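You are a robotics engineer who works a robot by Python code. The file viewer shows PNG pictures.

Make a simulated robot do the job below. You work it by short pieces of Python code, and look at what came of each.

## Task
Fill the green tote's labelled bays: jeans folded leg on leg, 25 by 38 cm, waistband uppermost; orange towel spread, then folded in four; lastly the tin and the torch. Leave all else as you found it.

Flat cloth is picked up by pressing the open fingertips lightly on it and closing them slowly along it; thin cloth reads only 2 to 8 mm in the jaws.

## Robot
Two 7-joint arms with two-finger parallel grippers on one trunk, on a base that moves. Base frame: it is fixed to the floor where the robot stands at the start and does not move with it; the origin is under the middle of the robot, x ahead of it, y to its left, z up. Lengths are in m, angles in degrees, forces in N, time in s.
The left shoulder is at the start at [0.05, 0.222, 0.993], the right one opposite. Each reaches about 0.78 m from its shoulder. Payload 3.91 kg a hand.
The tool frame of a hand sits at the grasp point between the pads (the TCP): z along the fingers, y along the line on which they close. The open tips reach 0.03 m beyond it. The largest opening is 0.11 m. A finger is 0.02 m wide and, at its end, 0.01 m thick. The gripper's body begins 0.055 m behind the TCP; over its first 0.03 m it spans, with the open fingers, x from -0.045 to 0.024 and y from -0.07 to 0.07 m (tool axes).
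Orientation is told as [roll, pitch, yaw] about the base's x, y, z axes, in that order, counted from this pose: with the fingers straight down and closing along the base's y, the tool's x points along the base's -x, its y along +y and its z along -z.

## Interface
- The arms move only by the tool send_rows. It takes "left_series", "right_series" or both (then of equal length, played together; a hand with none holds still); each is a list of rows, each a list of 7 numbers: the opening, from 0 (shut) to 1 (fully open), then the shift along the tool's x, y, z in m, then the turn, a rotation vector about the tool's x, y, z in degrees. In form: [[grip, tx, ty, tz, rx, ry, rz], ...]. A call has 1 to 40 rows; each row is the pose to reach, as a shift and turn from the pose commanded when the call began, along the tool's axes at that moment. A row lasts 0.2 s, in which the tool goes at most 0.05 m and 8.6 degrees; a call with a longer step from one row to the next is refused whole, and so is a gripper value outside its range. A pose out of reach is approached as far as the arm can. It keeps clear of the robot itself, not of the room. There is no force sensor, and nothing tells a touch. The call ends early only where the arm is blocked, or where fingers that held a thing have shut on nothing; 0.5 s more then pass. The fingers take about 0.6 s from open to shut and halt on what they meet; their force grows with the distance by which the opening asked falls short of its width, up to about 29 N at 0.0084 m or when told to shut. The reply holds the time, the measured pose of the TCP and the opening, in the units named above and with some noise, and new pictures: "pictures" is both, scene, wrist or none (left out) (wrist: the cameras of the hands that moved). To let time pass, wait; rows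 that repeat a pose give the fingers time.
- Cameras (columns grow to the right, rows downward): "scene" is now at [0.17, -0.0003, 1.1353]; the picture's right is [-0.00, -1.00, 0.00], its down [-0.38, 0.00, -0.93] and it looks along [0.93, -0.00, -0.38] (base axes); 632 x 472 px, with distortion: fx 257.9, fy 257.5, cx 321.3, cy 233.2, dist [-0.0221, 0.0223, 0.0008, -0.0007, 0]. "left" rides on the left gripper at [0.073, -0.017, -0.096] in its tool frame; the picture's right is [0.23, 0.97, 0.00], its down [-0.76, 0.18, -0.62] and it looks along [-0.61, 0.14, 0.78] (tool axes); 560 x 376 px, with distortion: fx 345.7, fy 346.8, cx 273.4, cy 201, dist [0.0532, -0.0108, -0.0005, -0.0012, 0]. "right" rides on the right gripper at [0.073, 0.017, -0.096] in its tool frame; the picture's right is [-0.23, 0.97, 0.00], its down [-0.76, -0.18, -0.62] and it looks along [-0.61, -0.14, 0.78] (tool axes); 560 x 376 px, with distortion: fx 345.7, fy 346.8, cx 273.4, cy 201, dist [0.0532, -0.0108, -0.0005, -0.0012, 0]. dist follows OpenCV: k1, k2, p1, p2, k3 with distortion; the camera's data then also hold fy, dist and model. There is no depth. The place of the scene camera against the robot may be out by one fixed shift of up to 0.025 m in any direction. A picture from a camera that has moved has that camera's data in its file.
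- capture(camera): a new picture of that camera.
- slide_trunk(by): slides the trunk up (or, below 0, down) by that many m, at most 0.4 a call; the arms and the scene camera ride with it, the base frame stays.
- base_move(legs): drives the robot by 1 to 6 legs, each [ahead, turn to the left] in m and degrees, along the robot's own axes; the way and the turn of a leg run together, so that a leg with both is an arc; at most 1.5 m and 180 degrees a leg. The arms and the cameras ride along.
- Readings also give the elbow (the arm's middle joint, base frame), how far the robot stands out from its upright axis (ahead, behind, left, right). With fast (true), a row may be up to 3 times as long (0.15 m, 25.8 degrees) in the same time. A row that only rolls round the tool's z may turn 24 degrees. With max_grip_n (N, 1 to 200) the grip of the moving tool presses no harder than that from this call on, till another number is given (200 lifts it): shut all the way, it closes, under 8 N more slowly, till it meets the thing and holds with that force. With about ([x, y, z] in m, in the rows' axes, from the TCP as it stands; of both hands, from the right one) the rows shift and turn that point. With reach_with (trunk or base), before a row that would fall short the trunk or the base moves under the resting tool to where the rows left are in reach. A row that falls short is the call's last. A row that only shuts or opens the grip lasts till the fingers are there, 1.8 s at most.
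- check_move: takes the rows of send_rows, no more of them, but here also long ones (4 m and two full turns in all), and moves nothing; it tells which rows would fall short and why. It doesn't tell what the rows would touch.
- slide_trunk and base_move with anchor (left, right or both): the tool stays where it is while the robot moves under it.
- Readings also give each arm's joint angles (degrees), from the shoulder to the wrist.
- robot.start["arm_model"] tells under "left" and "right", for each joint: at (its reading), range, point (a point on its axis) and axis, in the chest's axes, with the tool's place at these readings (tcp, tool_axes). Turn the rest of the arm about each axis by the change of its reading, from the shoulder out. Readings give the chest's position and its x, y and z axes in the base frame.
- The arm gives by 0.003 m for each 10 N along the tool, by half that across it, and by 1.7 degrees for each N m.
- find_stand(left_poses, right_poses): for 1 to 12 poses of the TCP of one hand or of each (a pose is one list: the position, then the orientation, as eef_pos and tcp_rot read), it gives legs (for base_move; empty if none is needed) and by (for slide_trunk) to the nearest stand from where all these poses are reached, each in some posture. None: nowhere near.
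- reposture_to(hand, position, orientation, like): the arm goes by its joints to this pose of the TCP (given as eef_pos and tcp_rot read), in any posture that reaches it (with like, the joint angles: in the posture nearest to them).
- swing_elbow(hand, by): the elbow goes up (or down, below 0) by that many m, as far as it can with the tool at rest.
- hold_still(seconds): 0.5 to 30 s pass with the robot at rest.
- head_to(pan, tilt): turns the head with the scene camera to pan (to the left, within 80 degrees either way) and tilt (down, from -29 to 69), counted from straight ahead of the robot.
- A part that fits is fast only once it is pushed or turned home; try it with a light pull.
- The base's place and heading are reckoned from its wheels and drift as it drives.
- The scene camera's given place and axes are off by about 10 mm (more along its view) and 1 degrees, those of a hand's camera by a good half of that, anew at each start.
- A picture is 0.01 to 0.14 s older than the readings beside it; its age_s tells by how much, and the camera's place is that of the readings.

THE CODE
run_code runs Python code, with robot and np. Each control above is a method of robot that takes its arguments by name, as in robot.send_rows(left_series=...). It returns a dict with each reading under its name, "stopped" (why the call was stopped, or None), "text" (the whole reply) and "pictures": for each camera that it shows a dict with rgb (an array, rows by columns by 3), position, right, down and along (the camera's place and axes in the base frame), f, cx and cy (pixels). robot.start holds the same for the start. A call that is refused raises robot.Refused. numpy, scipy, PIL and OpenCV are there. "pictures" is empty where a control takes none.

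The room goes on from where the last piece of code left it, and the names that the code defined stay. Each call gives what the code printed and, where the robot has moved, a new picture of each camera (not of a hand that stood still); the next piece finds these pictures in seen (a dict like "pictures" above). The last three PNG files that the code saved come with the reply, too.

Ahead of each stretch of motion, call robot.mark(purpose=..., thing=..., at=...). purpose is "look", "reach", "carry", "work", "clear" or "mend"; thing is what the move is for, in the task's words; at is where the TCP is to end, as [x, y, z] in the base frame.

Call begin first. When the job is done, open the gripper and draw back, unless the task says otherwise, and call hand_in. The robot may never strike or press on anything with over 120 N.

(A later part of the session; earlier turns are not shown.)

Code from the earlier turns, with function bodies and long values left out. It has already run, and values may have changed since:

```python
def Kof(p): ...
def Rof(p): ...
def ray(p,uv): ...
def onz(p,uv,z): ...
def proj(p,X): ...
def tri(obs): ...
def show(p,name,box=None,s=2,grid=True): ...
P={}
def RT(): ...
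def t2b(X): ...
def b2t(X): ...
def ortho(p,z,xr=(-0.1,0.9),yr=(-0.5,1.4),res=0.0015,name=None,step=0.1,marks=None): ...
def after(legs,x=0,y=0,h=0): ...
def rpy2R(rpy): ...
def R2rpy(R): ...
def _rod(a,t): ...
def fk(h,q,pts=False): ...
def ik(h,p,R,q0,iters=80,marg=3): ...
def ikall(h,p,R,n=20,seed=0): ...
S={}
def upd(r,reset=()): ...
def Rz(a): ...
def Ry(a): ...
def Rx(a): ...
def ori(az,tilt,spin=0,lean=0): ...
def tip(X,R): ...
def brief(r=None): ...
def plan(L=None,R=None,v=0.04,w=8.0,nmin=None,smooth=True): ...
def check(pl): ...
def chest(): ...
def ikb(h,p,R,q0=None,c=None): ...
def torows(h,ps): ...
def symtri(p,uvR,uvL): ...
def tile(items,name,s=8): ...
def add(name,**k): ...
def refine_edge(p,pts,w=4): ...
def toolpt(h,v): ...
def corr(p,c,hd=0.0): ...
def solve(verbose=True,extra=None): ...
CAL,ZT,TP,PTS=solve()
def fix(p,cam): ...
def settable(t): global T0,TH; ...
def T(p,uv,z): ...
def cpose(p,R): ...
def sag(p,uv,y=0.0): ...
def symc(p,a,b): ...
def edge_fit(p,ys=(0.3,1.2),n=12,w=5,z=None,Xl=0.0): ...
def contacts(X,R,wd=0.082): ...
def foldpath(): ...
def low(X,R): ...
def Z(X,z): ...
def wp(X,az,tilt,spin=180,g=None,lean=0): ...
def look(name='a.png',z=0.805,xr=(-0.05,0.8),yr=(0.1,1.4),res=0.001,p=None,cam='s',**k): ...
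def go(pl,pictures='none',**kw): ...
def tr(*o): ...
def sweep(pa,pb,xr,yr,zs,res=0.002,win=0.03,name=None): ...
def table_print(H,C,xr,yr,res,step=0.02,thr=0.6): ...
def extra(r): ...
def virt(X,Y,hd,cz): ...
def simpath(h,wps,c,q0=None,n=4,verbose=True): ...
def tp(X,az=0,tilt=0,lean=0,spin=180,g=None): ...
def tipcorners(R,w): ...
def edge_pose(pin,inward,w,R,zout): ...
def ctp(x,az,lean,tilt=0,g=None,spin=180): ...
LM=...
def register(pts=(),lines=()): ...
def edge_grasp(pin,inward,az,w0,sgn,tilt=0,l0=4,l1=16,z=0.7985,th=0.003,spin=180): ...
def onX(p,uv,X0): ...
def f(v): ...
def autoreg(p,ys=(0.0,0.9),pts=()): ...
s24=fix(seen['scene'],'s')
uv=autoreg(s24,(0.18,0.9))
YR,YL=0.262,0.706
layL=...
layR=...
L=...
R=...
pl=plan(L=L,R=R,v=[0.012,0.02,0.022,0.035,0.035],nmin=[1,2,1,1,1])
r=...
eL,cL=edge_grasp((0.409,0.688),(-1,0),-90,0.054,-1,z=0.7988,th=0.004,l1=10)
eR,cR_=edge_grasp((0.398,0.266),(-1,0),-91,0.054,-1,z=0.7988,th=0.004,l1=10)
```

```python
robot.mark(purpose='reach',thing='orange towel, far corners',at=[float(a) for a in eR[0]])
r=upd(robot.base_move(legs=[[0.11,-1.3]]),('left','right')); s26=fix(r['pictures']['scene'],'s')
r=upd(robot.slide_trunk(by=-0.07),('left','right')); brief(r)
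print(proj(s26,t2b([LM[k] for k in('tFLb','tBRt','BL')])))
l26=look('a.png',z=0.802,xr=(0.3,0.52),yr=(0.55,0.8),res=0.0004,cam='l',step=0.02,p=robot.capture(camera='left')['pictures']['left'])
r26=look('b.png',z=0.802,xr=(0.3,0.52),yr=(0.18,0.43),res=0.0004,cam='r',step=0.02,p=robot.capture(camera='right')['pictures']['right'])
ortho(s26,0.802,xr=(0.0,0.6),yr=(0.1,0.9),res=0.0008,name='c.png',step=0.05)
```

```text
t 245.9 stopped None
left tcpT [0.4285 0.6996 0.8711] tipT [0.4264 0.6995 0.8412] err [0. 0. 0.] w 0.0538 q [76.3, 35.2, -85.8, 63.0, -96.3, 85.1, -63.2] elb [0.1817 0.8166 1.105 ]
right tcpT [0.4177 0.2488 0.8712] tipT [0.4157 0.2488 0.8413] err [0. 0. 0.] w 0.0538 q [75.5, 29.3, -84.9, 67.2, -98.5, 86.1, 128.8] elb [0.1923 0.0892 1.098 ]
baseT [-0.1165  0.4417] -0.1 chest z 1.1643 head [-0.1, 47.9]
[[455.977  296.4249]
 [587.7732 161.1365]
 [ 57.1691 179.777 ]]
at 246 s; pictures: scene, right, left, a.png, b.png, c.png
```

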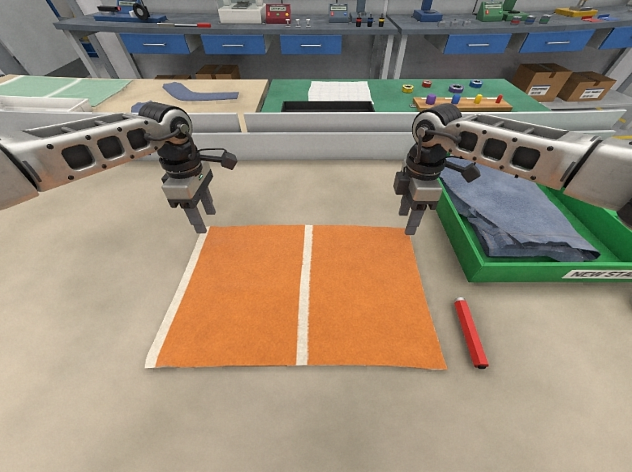

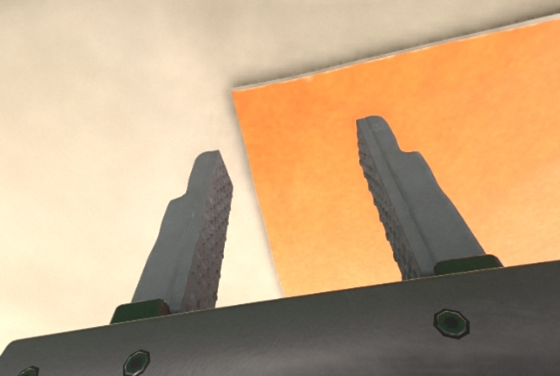

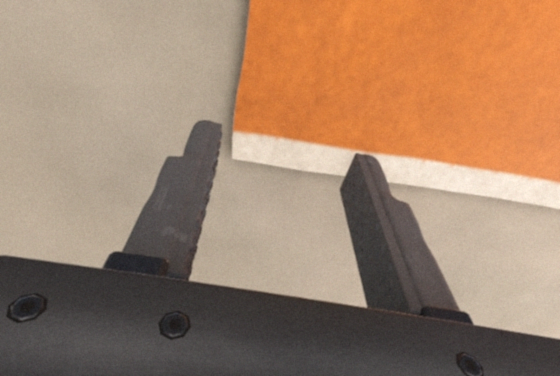

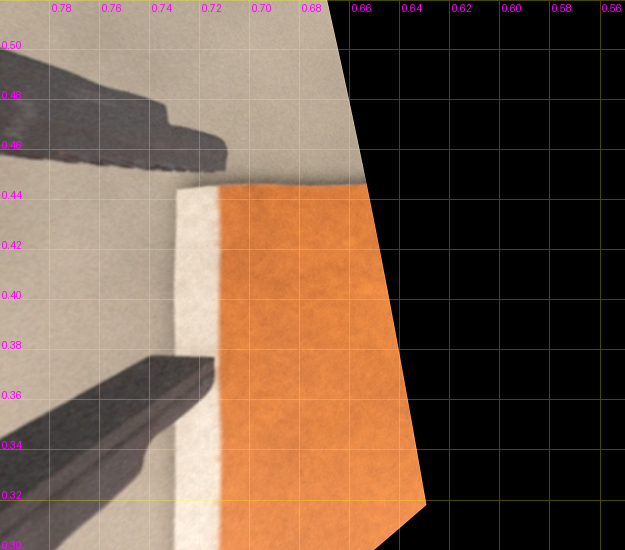

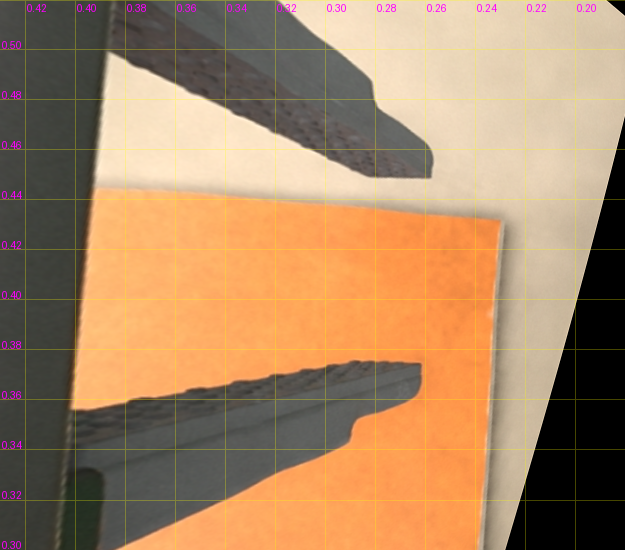

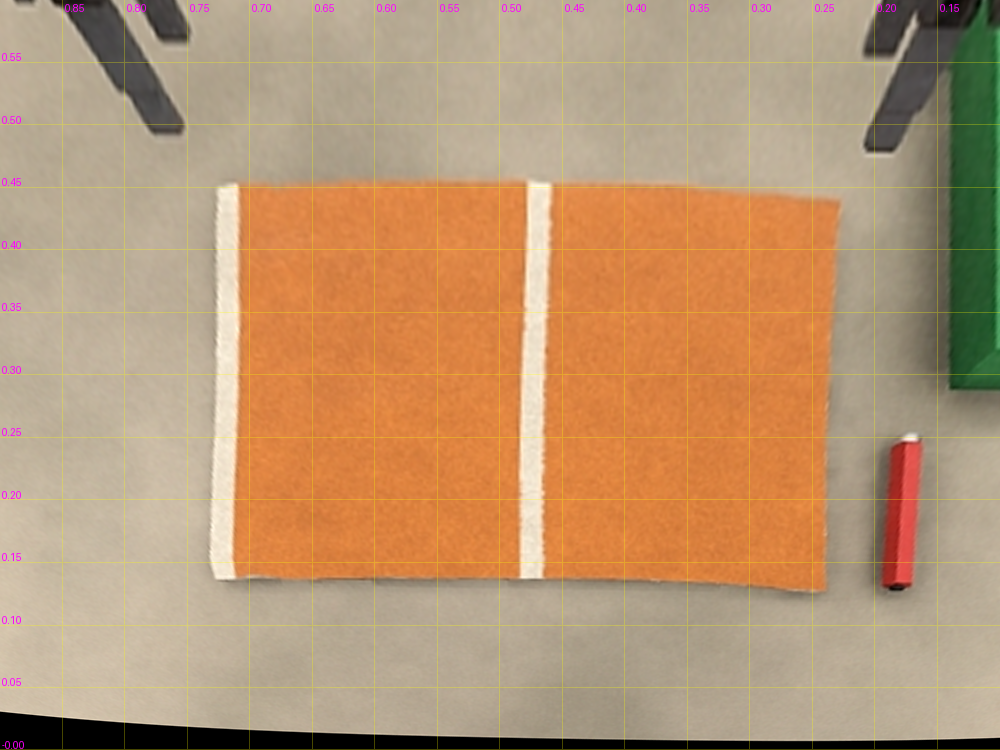

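```python
eL,cL=edge_grasp((0.403,0.691),(-1,0),-90,0.056,-1,z=0.7986,th=0.004,l1=11)
eR,cR_=edge_grasp((0.392,0.268),(-1,0),-93,0.056,-1,z=0.7986,th=0.004,l1=11)
pl=plan(L=[(eL[0]+[0,0,0.018],eL[1],eL[2]),eL],R=[(eR[0]+[0,0,0.018],eR[1],eR[2]),eR],v=[0.02,0.009])
robot.mark(purpose='reach',thing='orange towel, far corners',at=[float(a) for a in eR[0]])
r=go(pl); brief(r)
robot.mark(purpose='work',thing='orange towel, pinch the far edge',at=[float(a) for a in cR_[-2][0]])
r=go(plan(L=cL,R=cR_,nmin=[3,3,2,1]),pictures='wrist'); brief(r)
```

```text
t 247.0 stopped None
left tcpT [0.4332 0.6904 0.8323] tipT [0.4312 0.6903 0.8024] err [ 0.2 -0.6  1.3] w 0.0566 q [72.8, 31.2, -86.5, 57.0, -97.5, 80.9, -63.9] elb [0.187  0.7993 1.087 ]
right tcpT [0.4216 0.2663 0.8321] tipT [0.4197 0.2664 0.8022] err [-0.4 -0.1  1.1] w 0.0566 q [72.1, 24.5, -86.0, 61.0, -100.3, 82.1, 129.6] elb [0.197  0.1118 1.08  ]
baseT [-0.1165  0.4417] -0.1 chest z 1.1645 head [-0.1, 47.9]
t 254.1 stopped None
left tcpT [0.4108 0.6905 0.832 ] tipT [0.4051 0.6904 0.8026] err [ 0.1 -0.5  0.3] w 0.0061 q [72.6, 30.9, -86.8, 56.4, -94.4, 86.9, -64.4] elb [0.1874 0.7971 1.086 ]
right tcpT [0.3996 0.2681 0.8318] tipT [0.3938 0.2684 0.8024] err [-0.1  0.5  0.1] w 0.0046 q [71.6, 23.9, -85.5, 59.7, -96.0, 87.7, 128.3] elb [0.1979 0.1147 1.077 ]
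baseT [-0.1165  0.4417] -0.1 chest z 1.1643 head [-0.1, 47.9]
at 254 s; pictures: scene, right, left
```

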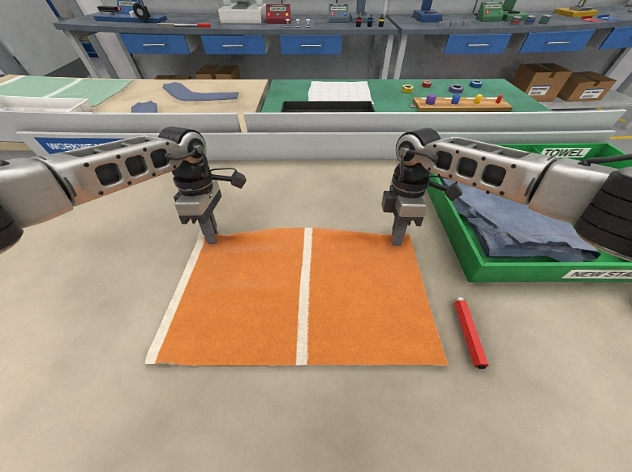

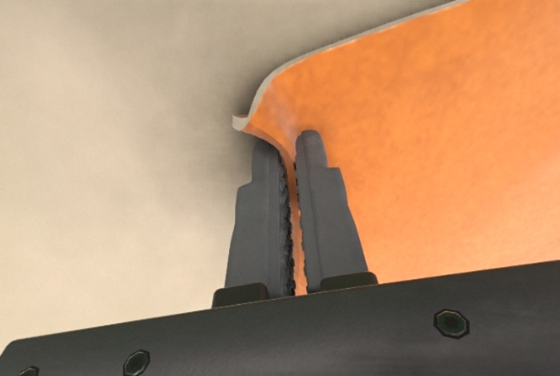

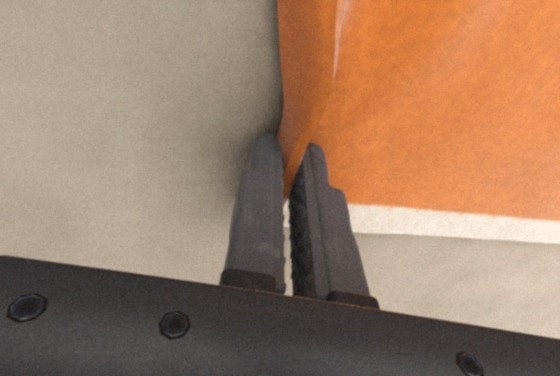

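```python
L=[tp([0.392,0.69,0.85],az=-90,lean=-6),tp([0.36,0.69,0.898],az=-90,lean=6)]
R=[tp([0.382,0.27,0.85],az=-92,lean=-6),tp([0.35,0.272,0.898],az=-90,lean=6)]
robot.mark(purpose='work',thing='orange towel, first fold',at=[float(a) for a in t2b([0.15,0.278,0.85])])
r=go(plan(L=L,R=R,v=0.018)); brief(r)
if not r['stopped']:
    r=upd(robot.base_move(legs=[[-0.13,0]]),('left','right')); brief(r)
    L=[tp([0.20,0.694,0.87],az=-90,lean=22),tp([0.172,0.695,0.828],az=-90,lean=31)]
    R=[tp([0.19,0.276,0.87],az=-86,lean=22),tp([0.162,0.278,0.828],az=-83,lean=31)]
    pl=plan(L=L,R=R,v=0.016,w=6); r=check(pl)
    if 'every row' in r['text']:
        r=go(pl,pictures='both'); brief(r)
        look(z=0.805,xr=(0.0,0.5),yr=(0.1,0.9),res=0.0007,p=r['pictures']['scene'],step=0.05)
```

```text
t 256.0 stopped None
left tcpT [0.3567 0.6899 0.9271] tipT [0.3597 0.6899 0.8972] err [-0.2 -0.1 -0.7] w 0.0045 q [78.4, 52.7, -83.5, 99.7, -101.6, 84.6, -42.8] elb [0.1273 0.886  1.127 ]
right tcpT [0.3471 0.2717 0.9273] tipT [0.3502 0.2717 0.8975] err [ 0.3 -0.3 -0.5] w 0.0045 q [77.8, 41.6, -83.1, 101.3, -104.1, 87.5, 149.1] elb [0.1625 0.0345 1.117 ]
baseT [-0.1165  0.4417] -0.1 chest z 1.1643 head [-0.1, 47.9]
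t 257.7 stopped None
left tcpT [0.2281 0.6905 0.9267] tipT [0.2312 0.6905 0.8969] err [0. 0. 0.] w 0.0045 q [78.2, 52.8, -83.6, 100.1, -102.0, 84.3, -42.5] elb [-0.0016  0.8879  1.127 ]
right tcpT [0.2187 0.2723 0.9271] tipT [0.2219 0.2723 0.8973] err [0. 0. 0.] w 0.0045 q [77.8, 41.6, -83.2, 101.4, -104.3, 87.4, 149.2] elb [0.0343 0.0351 1.117 ]
baseT [-0.247   0.4375] 0.0 chest z 1.1643 head [-0.1, 47.9]
8 rows: every row is in reach
t 260.6 stopped None
left tcpT [0.1567 0.6945 0.8536] tipT [0.1721 0.6946 0.8279] err [ 0.1 -0.5 -0.1] w 0.0045 q [60.3, 68.2, -90.5, 127.3, -147.1, 63.3, -15.8] elb [-0.0824  0.9318  1.1   ]
right tcpT [0.1464 0.276  0.8536] tipT [0.1616 0.2779 0.8278] err [-0.3 -0.1 -0.1] w 0.0045 q [61.6, 53.3, -92.7, 128.5, -149.9, 72.5, 167.7] elb [-0.0279 -0.009   1.071 ]
baseT [-0.2441  0.4364] -0.2 chest z 1.1643 head [-0.1, 47.9]
at 261 s; pictures: scene, right, left, a.png
```

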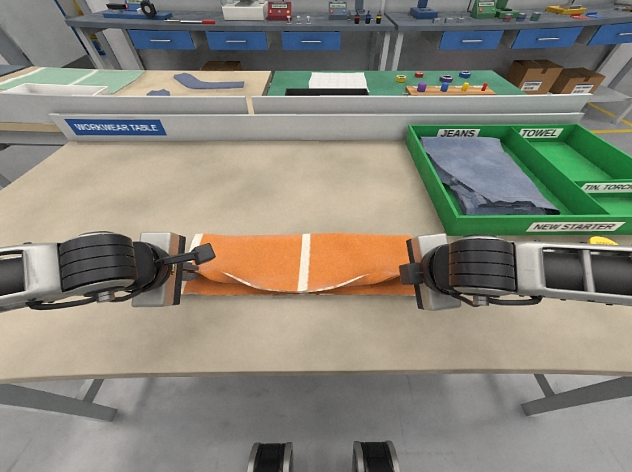

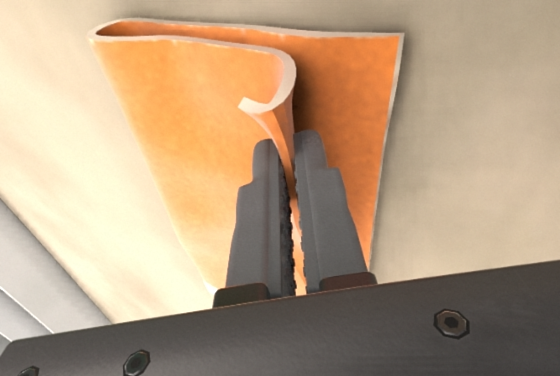

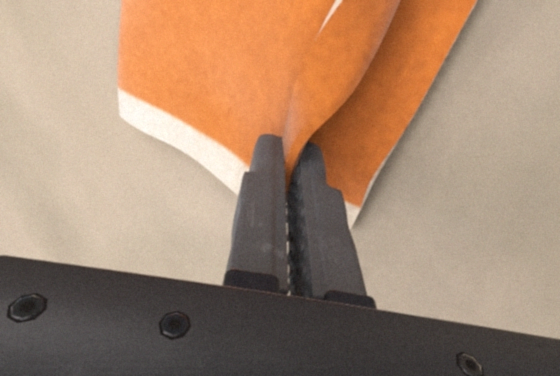

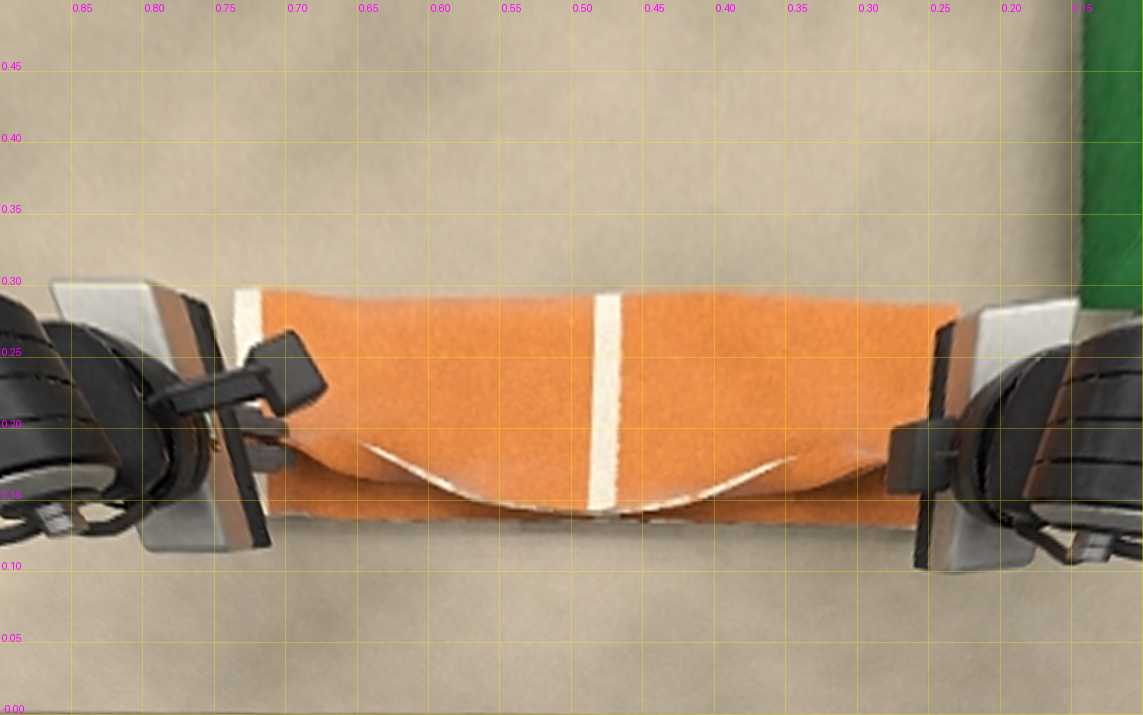

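```python
L=[tp([0.170,0.695,0.824],az=-90,lean=29,g=0.2),tp([0.115,0.697,0.824],az=-90,lean=22,g=0.25),tp([0.11,0.71,0.89],az=-75,lean=12,g=0.4),tp([0.20,0.72,0.92],az=-30,lean=0,g=0.5),tp([0.215,0.715,0.885],az=0,lean=-5,g=0.55)]
R=[tp([0.160,0.278,0.824],az=-81,lean=29,g=0.2),tp([0.105,0.276,0.824],az=-72,lean=21,g=0.25),tp([0.10,0.24,0.90],az=-60,lean=12,g=0.4),tp([0.14,0.13,0.97],az=-30,lean=8,g=0.5),tp([0.16,0.08,1.0],az=-10,lean=8,g=0.55)]
pl=plan(L=L,R=R,v=[0.02,0.018,0.03,0.035,0.035],nmin=[2,1,1,1,1]); r=check(pl)
if 'every row' in r['text']:
    robot.mark(purpose='clear',thing='orange towel, folded once',at=[float(a) for a in L[-1][0]])
    r=go(pl,pictures='both'); brief(r)
    look(z=0.806,xr=(0.0,0.5),yr=(0.1,0.9),res=0.0007,p=r['pictures']['scene'],step=0.05)
    look('b.png',z=0.806,xr=(0.08,0.34),yr=(0.55,0.8),res=0.0004,cam='l',step=0.02,p=r['pictures']['left'])
```

```text
18 rows: every row is in reach
t 264.7 stopped None
left tcpT [0.2152 0.7175 0.9153] tipT [0.2152 0.7147 0.8854] err [ 0.2 -0.1  0.4] w 0.0594 q [71.3, 56.4, -76.0, 96.2, -96.2, 86.1, 38.8] elb [-0.0219  0.9002  1.111 ]
right tcpT [0.1592 0.0751 1.0298] tipT [0.1598 0.0793 1.0001] err [-0.1 -0.8  0.1] w 0.0594 q [87.8, 75.6, -77.3, 103.3, -81.4, 95.6, 38.3] elb [-0.1052 -0.0652  1.165 ]
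baseT [-0.2441  0.4364] -0.2 chest z 1.1644 head [-0.1, 47.9]
at 265 s; pictures: scene, right, left, a.png, b.png
```

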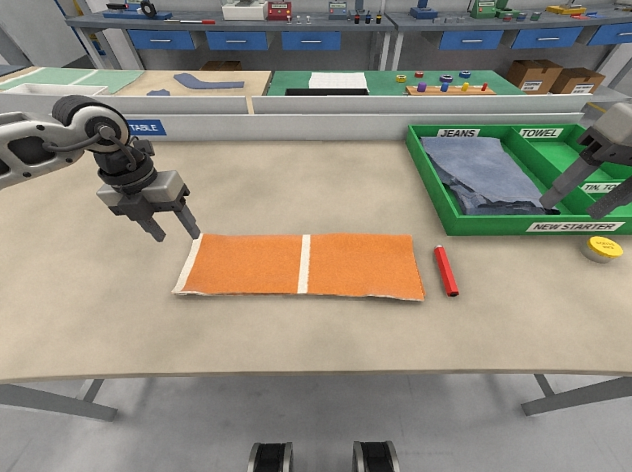

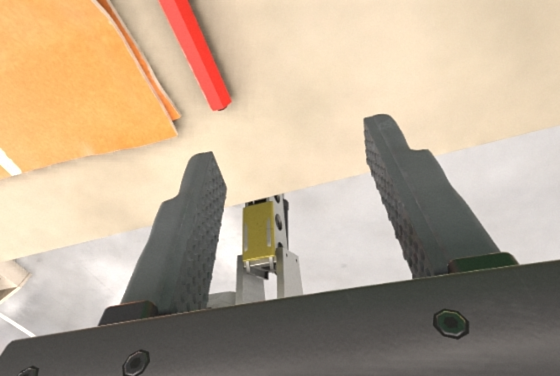

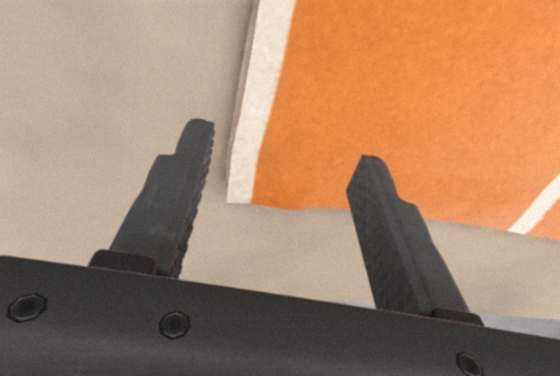

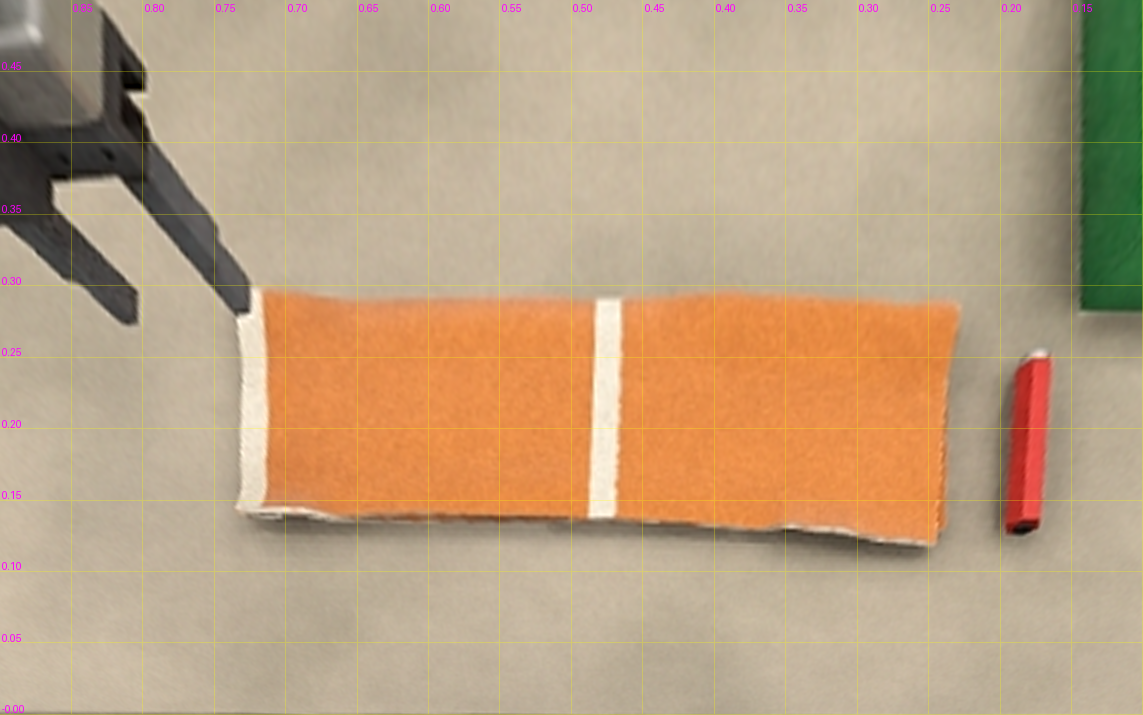

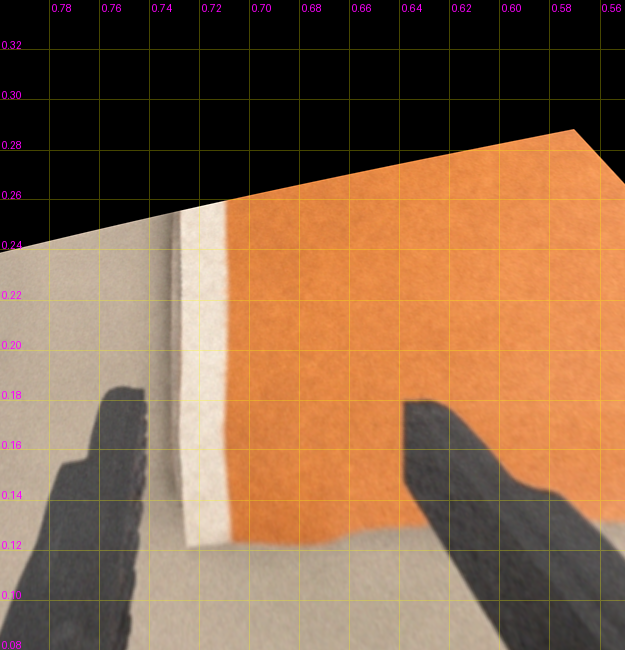

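```python
e0,cl=edge_grasp((0.21,0.682),(0,-1),0,0.06,-1,z=0.7986,th=0.007,l0=6.5,l1=20)
robot.mark(purpose='reach',thing='orange towel, left end',at=[float(a) for a in e0[0]])
r=go(plan(L=[(e0[0]+[0,0,0.025],e0[1],e0[2]),e0],v=[0.025,0.009])); brief(r)
robot.mark(purpose='work',thing='orange towel, pinch the left end',at=[float(a) for a in cl[-2][0]])
r=go(plan(L=cl,nmin=[3,3,2,1])); brief(r)
if S['left_gripper_width']>0.003:
    L=[tp([0.21,0.665,0.85],lean=-20),tp([0.209,0.60,0.91],lean=-14)]
    robot.mark(purpose='work',thing='orange towel, second fold',at=[float(a) for a in L[-1][0]])
    r=go(plan(L=L,v=0.022),pictures='both'); brief(r)
```

```text
t 266.2 stopped None
left tcpT [0.2105 0.7147 0.8341] tipT [0.2105 0.7113 0.8043] err [ 0.5 -0.5  1.4] w 0.0594 q [63.9, 54.5, -80.5, 91.8, -100.1, 74.8, 36.6] elb [-0.0239  0.8935  1.085 ]
right tcpT [0.159  0.0756 1.0297] tipT [0.1596 0.0798 1.    ] err [-0.3 -0.3 -0. ] w 0.0594 q [87.7, 75.6, -77.4, 103.5, -81.5, 95.5, 38.6] elb [-0.1052 -0.0652  1.166 ]
baseT [-0.2441  0.4364] -0.2 chest z 1.1649 head [-0.1, 47.9]
t 268.6 stopped None
left tcpT [0.2111 0.6935 0.835 ] tipT [0.2112 0.6832 0.8068] err [ 1.1 -0.6  1.9] w 0.0107 q [59.5, 55.9, -75.9, 89.6, -88.9, 68.0, 28.4] elb [-0.0342  0.8976  1.076 ]
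right tcpT [0.1589 0.0755 1.0297] tipT [0.1596 0.0797 1.    ] err [-0.3 -0.4 -0. ] w 0.0594 q [87.7, 75.6, -77.4, 103.5, -81.5, 95.5, 38.6] elb [-0.1052 -0.0652  1.166 ]
baseT [-0.2441  0.4364] -0.2 chest z 1.1648 head [-0.1, 47.9]
t 270.6 stopped None
left tcpT [0.2089 0.6071 0.9399] tipT [0.209  0.5997 0.9108] err [-0.1 -0.2  0.8] w 0.0099 q [72.6, 46.9, -74.5, 100.4, -92.5, 83.3, 51.4] elb [0.014  0.8666 1.105 ]
right tcpT [0.1591 0.0756 1.0296] tipT [0.1597 0.0797 0.9999] err [-0.2 -0.3 -0.1] w 0.0594 q [87.8, 75.6, -77.4, 103.5, -81.5, 95.5, 38.6] elb [-0.1042 -0.0655  1.166 ]
baseT [-0.2441  0.4364] -0.2 chest z 1.1648 head [-0.1, 47.9]
at 271 s; pictures: scene, left
```

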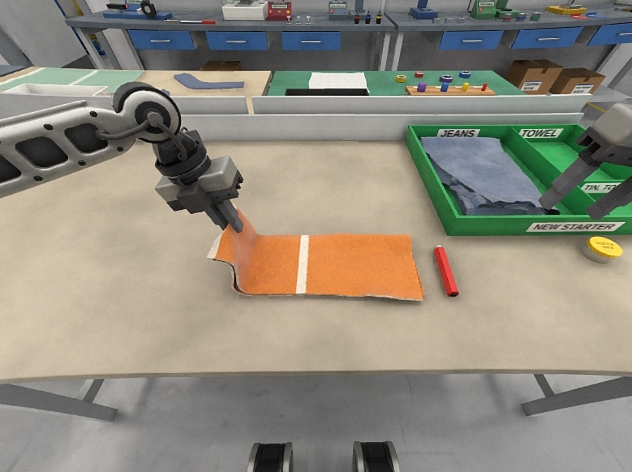

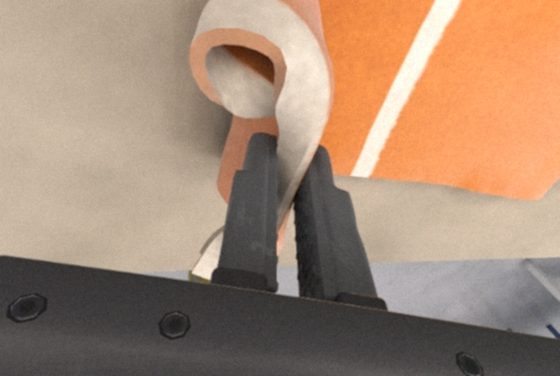

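```python
L=[tp([0.208,0.52,0.965],lean=-6),tp([0.207,0.45,0.97],lean=4,tilt=3)]
robot.mark(purpose='work',thing='orange towel, second fold',at=[float(a) for a in t2b([0.204,0.27,0.855])])
r=go(plan(L=L,v=0.026))
r=upd(robot.base_move(legs=[[0.05,-27]],anchor='left'),('left','right')); print(extra(r)); brief(r)
L=[tp([0.205,0.36,0.91],lean=24,tilt=5,az=-1),tp([0.203,0.288,0.836],lean=38,tilt=6,az=-2)]
pl=plan(L=L,v=0.022,w=7); r=check(pl)
if 'every row' in r['text']:
    r=go(pl,pictures='both'); brief(r)
    look(z=0.81,xr=(0.0,0.45),yr=(0.1,0.65),res=0.0005,p=r['pictures']['scene'],step=0.05)
```

```text
[]
t 278.2 stopped None
left tcpT [0.2073 0.4482 1.0005] tipT [0.2088 0.4503 0.9706] err [0. 0. 0.] w 0.0101 q [84.1, 53.6, -77.7, 126.1, -90.7, 102.6, 98.9] elb [0.2247 0.7192 1.148 ]
right tcpT [-0.0003 -0.0804  1.0296] tipT [ 0.0022 -0.077   0.9999] err [0. 0. 0.] w 0.0594 q [87.2, 75.8, -76.6, 103.6, -81.6, 95.6, 38.8] elb [-0.2994 -0.0866  1.164 ]
baseT [-0.1953  0.4295] -27.2 chest z 1.164 head [-0.1, 47.9]
12 rows: every row is in reach
t 281.5 stopped None
left tcpT [0.1995 0.2697 0.859 ] tipT [0.2027 0.288  0.8355] err [-0.4  0.1 -0.5] w 0.0106 q [85.0, -8.7, -117.3, 59.4, -83.9, 102.9, 94.8] elb [0.179  0.4156 1.128 ]
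right tcpT [-0.0003 -0.0803  1.0298] tipT [ 0.0022 -0.0769  1.0001] err [0.  0.1 0.2] w 0.0594 q [86.5, 75.7, -75.4, 103.5, -81.7, 96.1, 38.9] elb [-0.2994 -0.0866  1.162 ]
baseT [-0.1953  0.4295] -27.2 chest z 1.1624 head [-0.1, 47.9]
at 282 s; pictures: scene, right, left, a.png
```

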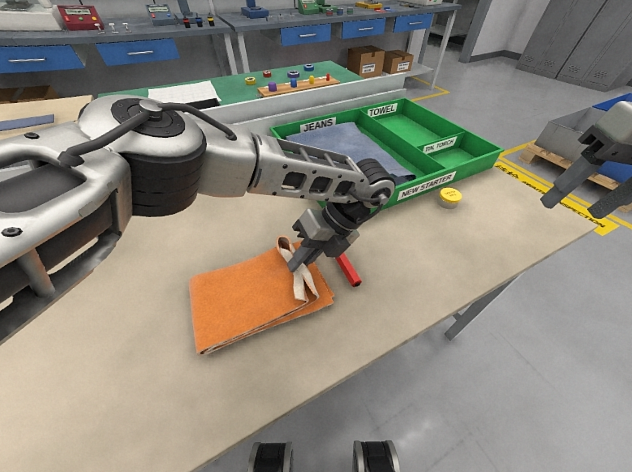

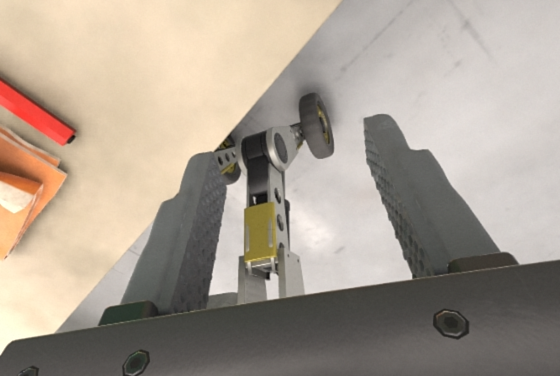

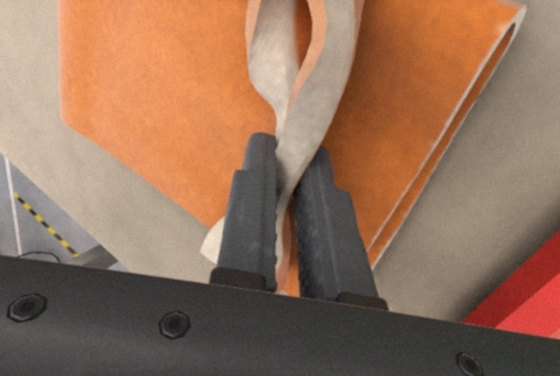

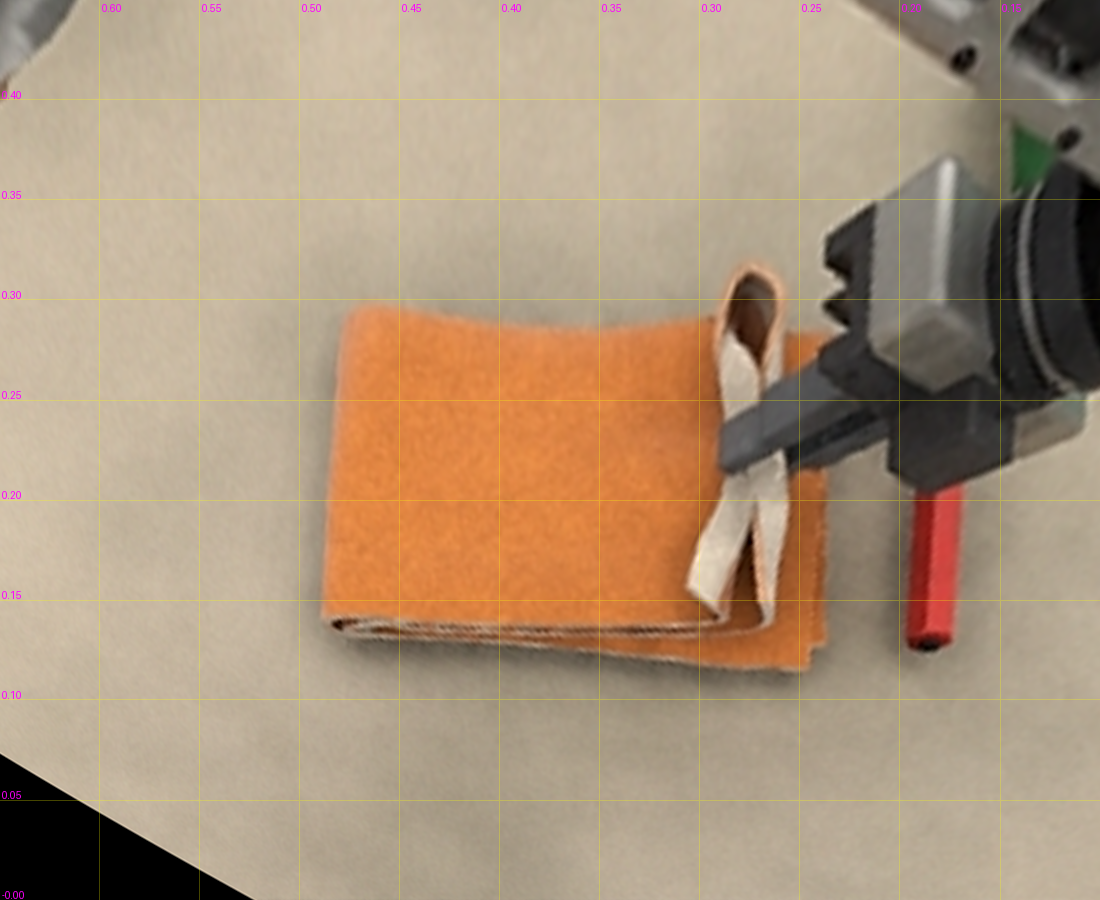

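```python
L=[tp([0.201,0.285,0.833],lean=38,tilt=6,az=-2,g=0.24),tp([0.199,0.228,0.833],lean=34,tilt=6,az=-2,g=0.28),tp([0.2,0.225,0.885],lean=22,tilt=6,az=-2,g=0.4),tp([0.23,0.36,0.98],lean=0,tilt=8,az=-4,g=0.5),ctp([0.37,0.33,1.06],15,0,tilt=8,g=0.5)]
pl=plan(L=L,v=[0.02,0.018,0.028,0.042,0.045],nmin=[2,1,1,1,1]); r=check(pl)
if 'every row' in r['text']:
    robot.mark(purpose='clear',thing='orange towel, folded in four',at=[float(a) for a in L[-1][0]])
    r=go(pl,pictures='both'); brief(r)
    look(z=0.812,xr=(0.0,0.45),yr=(0.1,0.65),res=0.0005,p=r['pictures']['scene'],step=0.05)
```

```text
18 rows: every row is in reach
t 285.7 stopped None
left tcpT [0.2796 0.5558 1.09  ] tipT [0.2837 0.5549 1.0603] err [-0.2  0.6  0.3] w 0.0555 q [116.1, 76.5, -95.2, 120.2, -81.5, 100.1, 58.7] elb [0.1515 0.8203 1.202 ]
right tcpT [-0.0004 -0.0805  1.0294] tipT [ 0.0022 -0.0771  0.9997] err [-0.  -0.1 -0.2] w 0.0594 q [86.2, 75.7, -75.5, 103.6, -81.8, 95.7, 38.8] elb [-0.2994 -0.0866  1.163 ]
baseT [-0.1953  0.4295] -27.2 chest z 1.1645 head [-0.1, 47.9]
at 286 s; pictures: scene, left, a.png
```

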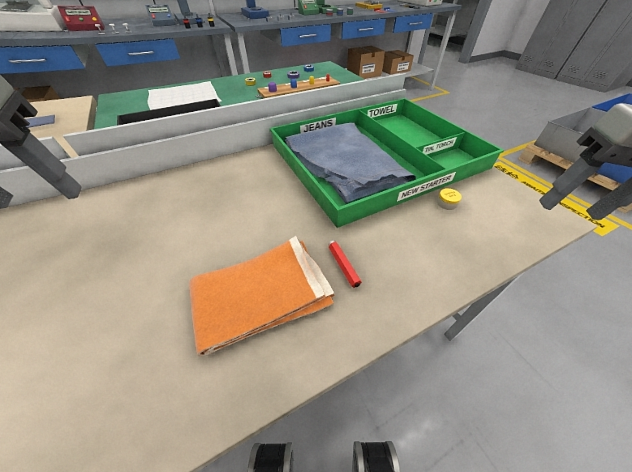

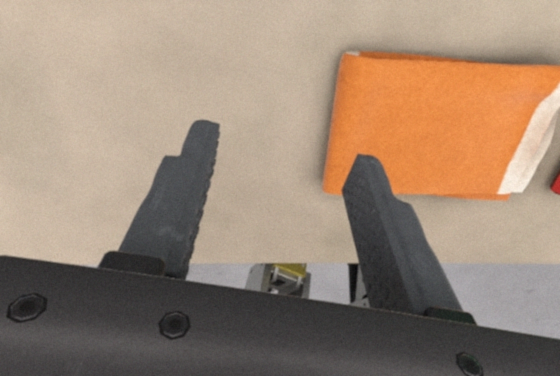

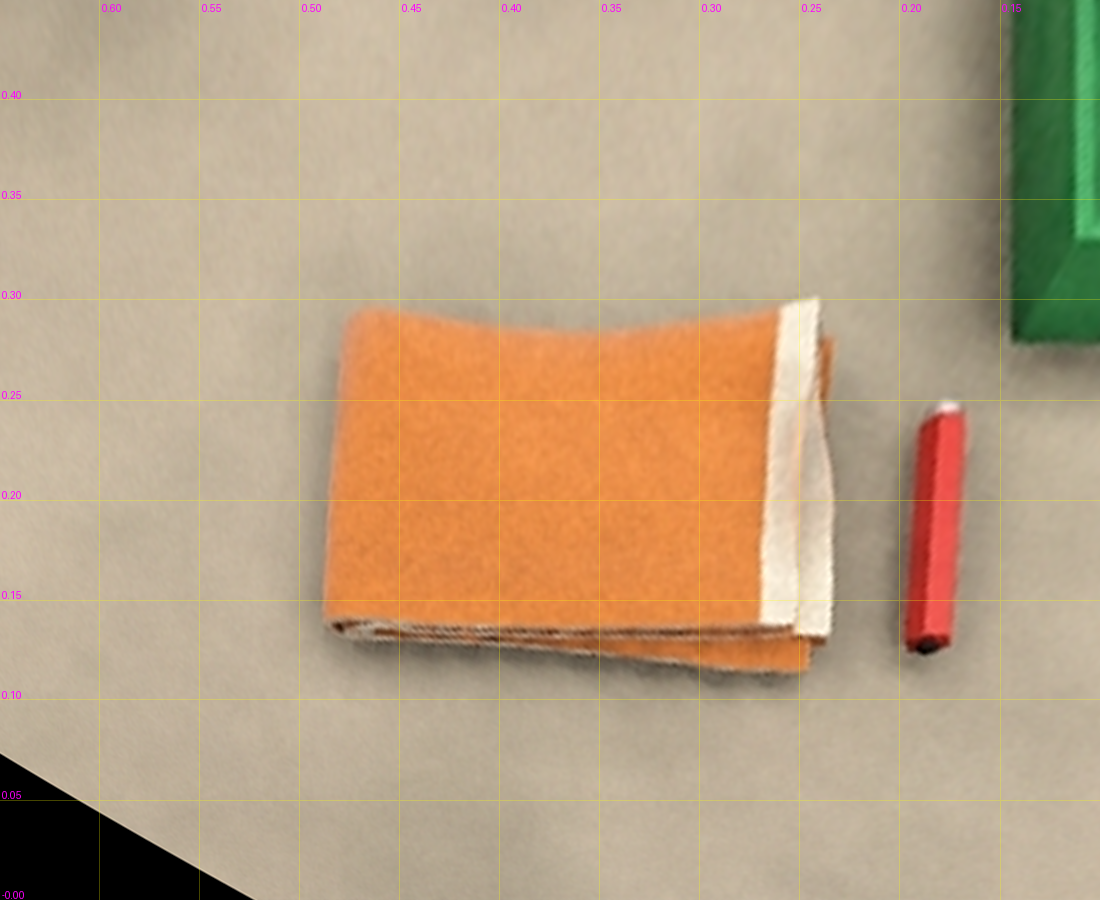

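```python
P['s27']=seen['scene']
pin4=(0.205,0.287); e0=edge_pose(pin4,(0,1),0.066,ori(0,0,180,12),0.7986)
R=[tp([0.12,0.10,0.95],az=-5,lean=10,g=0.6),(e0[0]+[0,0,0.05],e0[1],e0[2])]
pl=plan(R=R,v=0.04); r=check(pl)
if 'every row' in r['text']:
    robot.mark(purpose='reach',thing='folded orange towel',at=[float(a) for a in e0[0]])
    r=go(pl,pictures='wrist'); brief(r)
    look('b.png',z=0.808,xr=(0.08,0.32),yr=(0.14,0.38),res=0.0003,cam='r',step=0.02,p=r['pictures']['right'])
```

```text
11 rows: every row is in reach
t 288.4 stopped None
left tcpT [0.2795 0.5548 1.0895] tipT [0.2836 0.554  1.0598] err [-0.3 -0.4 -0.2] w 0.0555 q [116.1, 76.2, -95.3, 120.1, -81.5, 100.2, 59.1] elb [0.1522 0.8191 1.202 ]
right tcpT [0.2049 0.2489 0.8861] tipT [0.2048 0.2551 0.8567] err [-0.1  0.4 -0.4] w 0.0654 q [74.7, 13.6, -86.5, 82.3, -95.5, 80.2, 40.6] elb [-0.0226  0.0333  1.088 ]
baseT [-0.1953  0.4295] -27.2 chest z 1.1639 head [-0.1, 47.9]
at 288 s; pictures: scene, right, b.png
```

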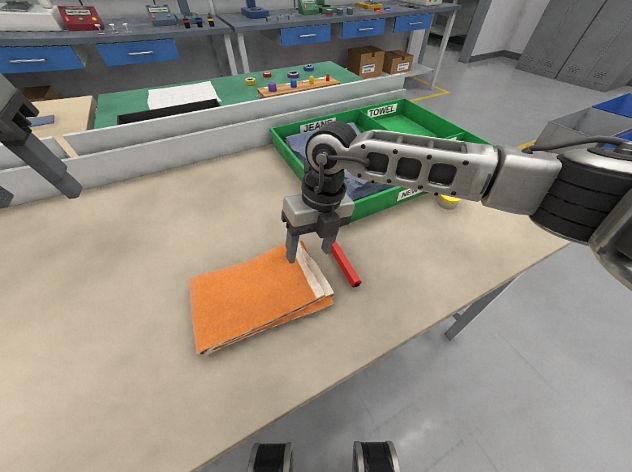

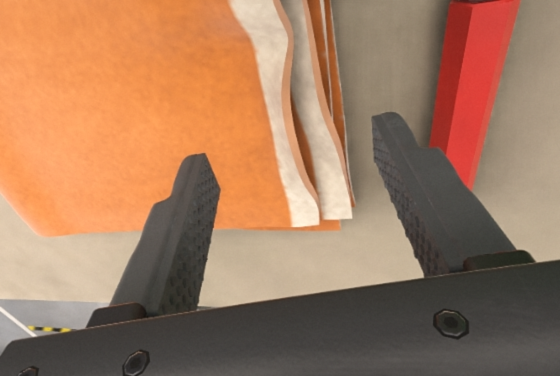

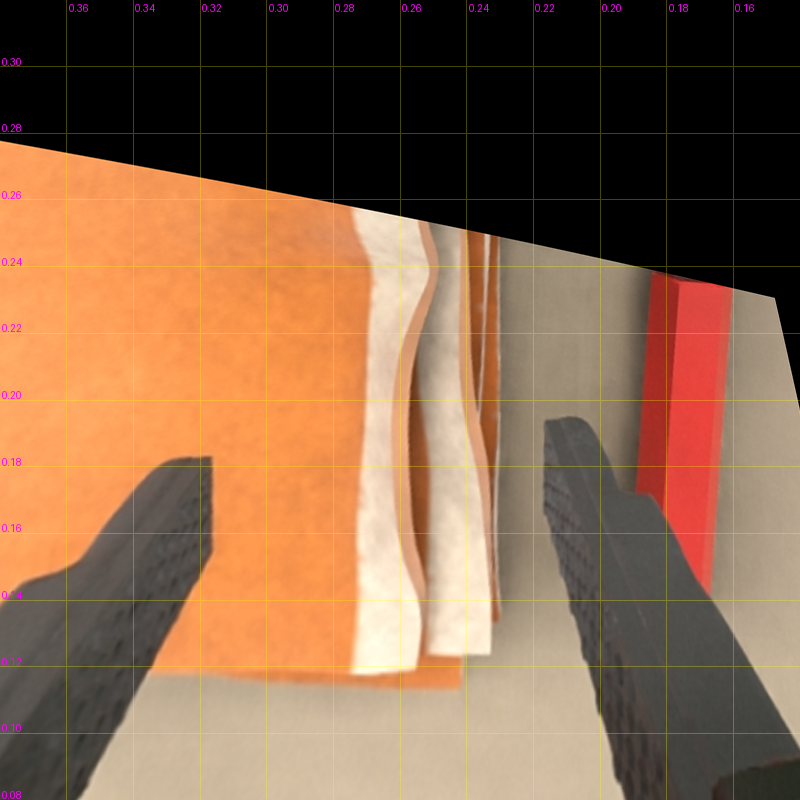

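```python
pin4=(0.203,0.29); e0=edge_pose(pin4,(0,1),0.07,ori(0,0,180,10),0.7986)
robot.mark(purpose='reach',thing='folded orange towel',at=[float(a) for a in e0[0]])
r=go(plan(R=[(e0[0]+[0,0,0.018],e0[1],e0[2]),e0],v=[0.02,0.009])); brief(r)
clos=[edge_pose(pin4,(0,1),w,ori(0,0,180,ln),z) for w,ln,z in((0.055,12,0.7984),(0.04,16,0.7984),(0.027,23,0.7986),(0.016,33,0.7993))]+[(None,None,0.0)]
robot.mark(purpose='work',thing='folded orange towel, grip all layers',at=[float(a) for a in clos[-2][0]])
r=go(plan(R=clos,nmin=[2,2,2,2,1]),pictures='wrist'); brief(r); show(r['pictures']['right'],'a.png',s=1.5)
if S['right_gripper_width']>0.006:
    R=[tp([0.203,0.295,0.86],lean=35),tp([0.203,0.335,0.94],lean=35)]
    robot.mark(purpose='carry',thing='folded orange towel',at=[float(a) for a in R[-1][0]])
    r=go(plan(R=R,v=0.022),pictures='both'); brief(r); show(r['pictures']['scene'],'b.png',box=(150,130,400,380),s=4)
```

```text
t 289.5 stopped None
left tcpT [0.2793 0.5551 1.0897] tipT [0.2834 0.5543 1.06  ] err [-0.5 -0.1 -0. ] w 0.0555 q [116.1, 76.2, -95.3, 120.1, -81.5, 100.2, 59.1] elb [0.1522 0.8191 1.202 ]
right tcpT [0.2033 0.2504 0.8372] tipT [0.2034 0.2556 0.8077] err [0.3 0.1 1.6] w 0.0704 q [70.8, 11.9, -90.0, 79.1, -100.0, 76.2, 39.9] elb [-0.0226  0.0437  1.067 ]
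baseT [-0.1953  0.4295] -27.2 chest z 1.164 head [-0.1, 47.9]
t 292.3 stopped None
left tcpT [0.2792 0.5551 1.0896] tipT [0.2833 0.5543 1.0599] err [-0.6 -0.1 -0.1] w 0.0555 q [116.1, 76.2, -95.3, 120.1, -81.5, 100.2, 59.1] elb [0.1525 0.8201 1.202 ]
right tcpT [0.2035 0.2664 0.8356] tipT [0.2037 0.2829 0.8105] err [ 0.5 -0.6  2.4] w 0.0133 q [62.0, 16.6, -80.1, 75.4, -86.1, 68.7, 23.5] elb [-0.0523  0.0317  1.03  ]
baseT [-0.1953  0.4295] -27.2 chest z 1.1639 head [-0.1, 47.9]
t 294.6 stopped None
left tcpT [0.2795 0.555  1.0895] tipT [0.2837 0.5542 1.0598] err [-0.2 -0.2 -0.2] w 0.0555 q [116.1, 76.2, -95.3, 120.1, -81.5, 100.2, 59.1] elb [0.1522 0.8191 1.202 ]
right tcpT [0.2022 0.3178 0.9647] tipT [0.2023 0.335  0.9401] err [-0.8  0.   0.1] w 0.0123 q [72.9, 13.7, -75.4, 85.9, -81.4, 75.3, 40.4] elb [-0.0245  0.0339  1.082 ]
baseT [-0.1953  0.4295] -27.2 chest z 1.1639 head [-0.1, 47.9]
at 295 s; pictures: scene, right, a.png, b.png
```

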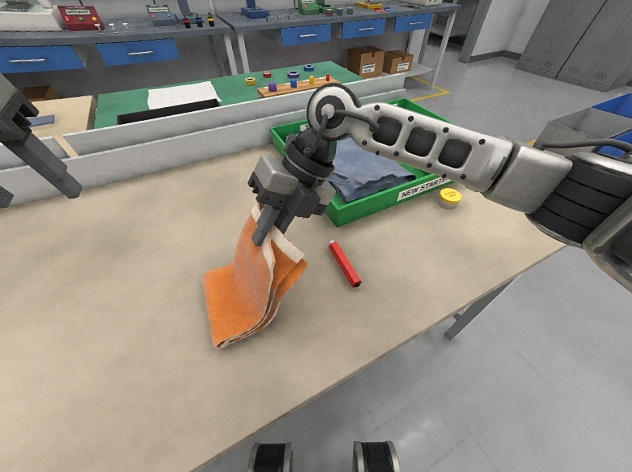

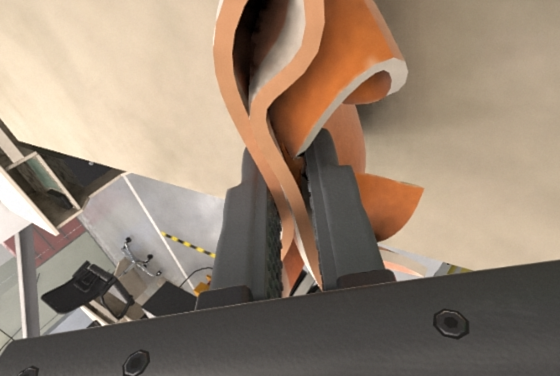

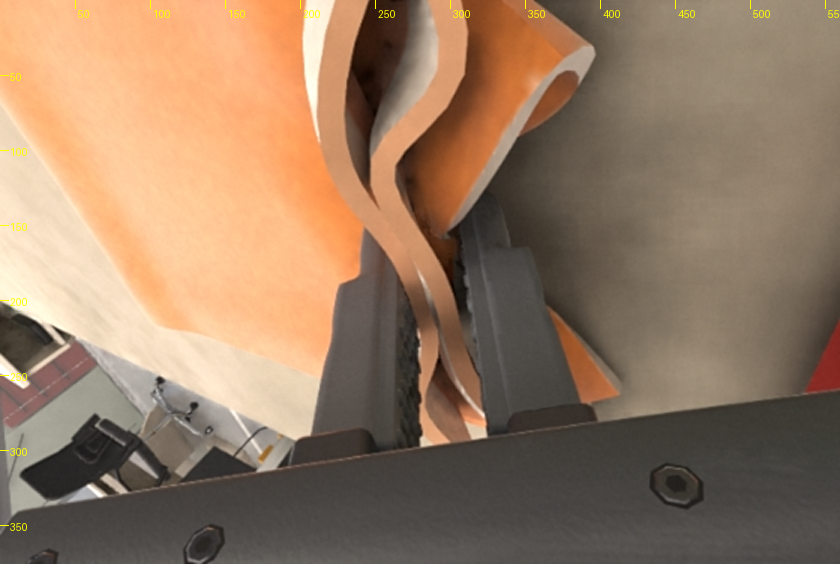

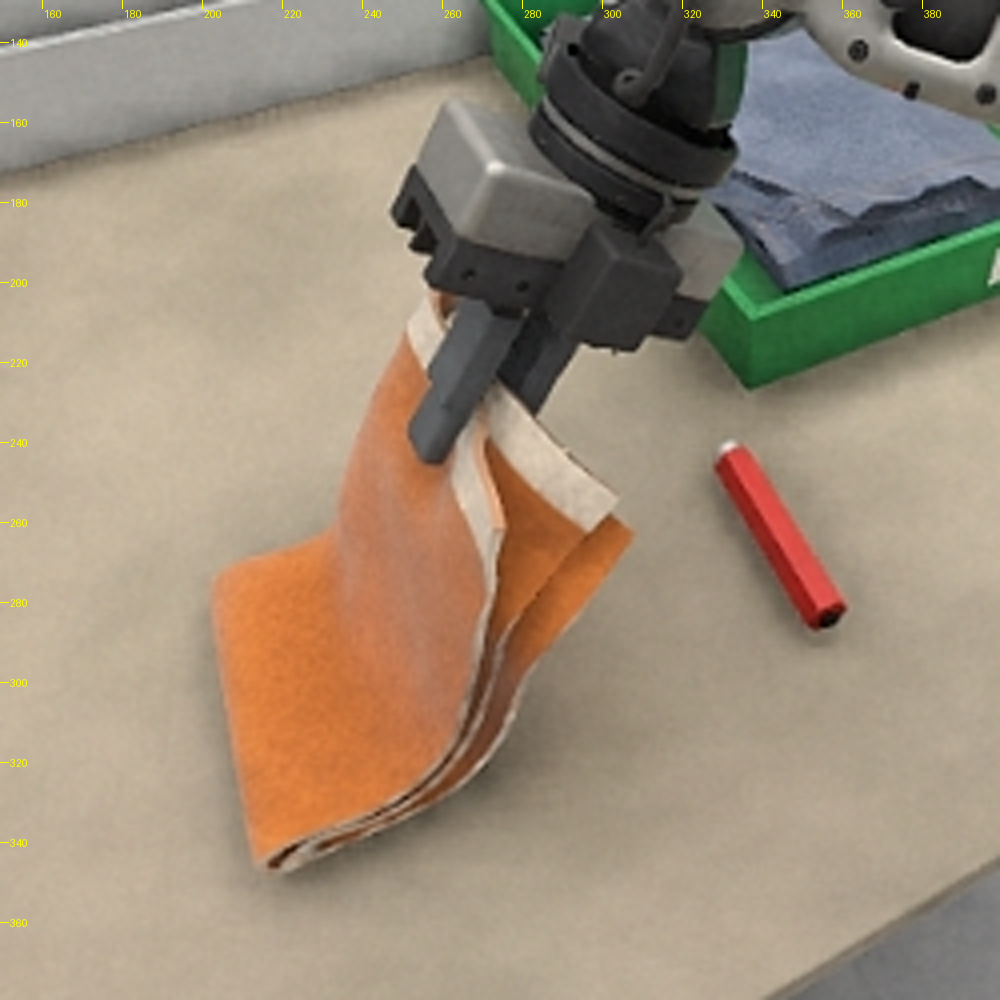

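```python
r=robot.capture(camera='scene'); ps=fix(r['pictures']['scene'],'s')
r2=robot.capture(camera='right'); pr=fix(r2['pictures']['right'],'r')
from PIL import Image
Image.fromarray(r['pictures']['scene']['rgb']).resize((1264,944),Image.LANCZOS).save('s.png')
Image.fromarray(r2['pictures']['right']['rgb']).resize((1120,752),Image.LANCZOS).save('r.png')
print(r2['text'])
```

```text
taken
at 295 s; pictures: s.png, r.png
```

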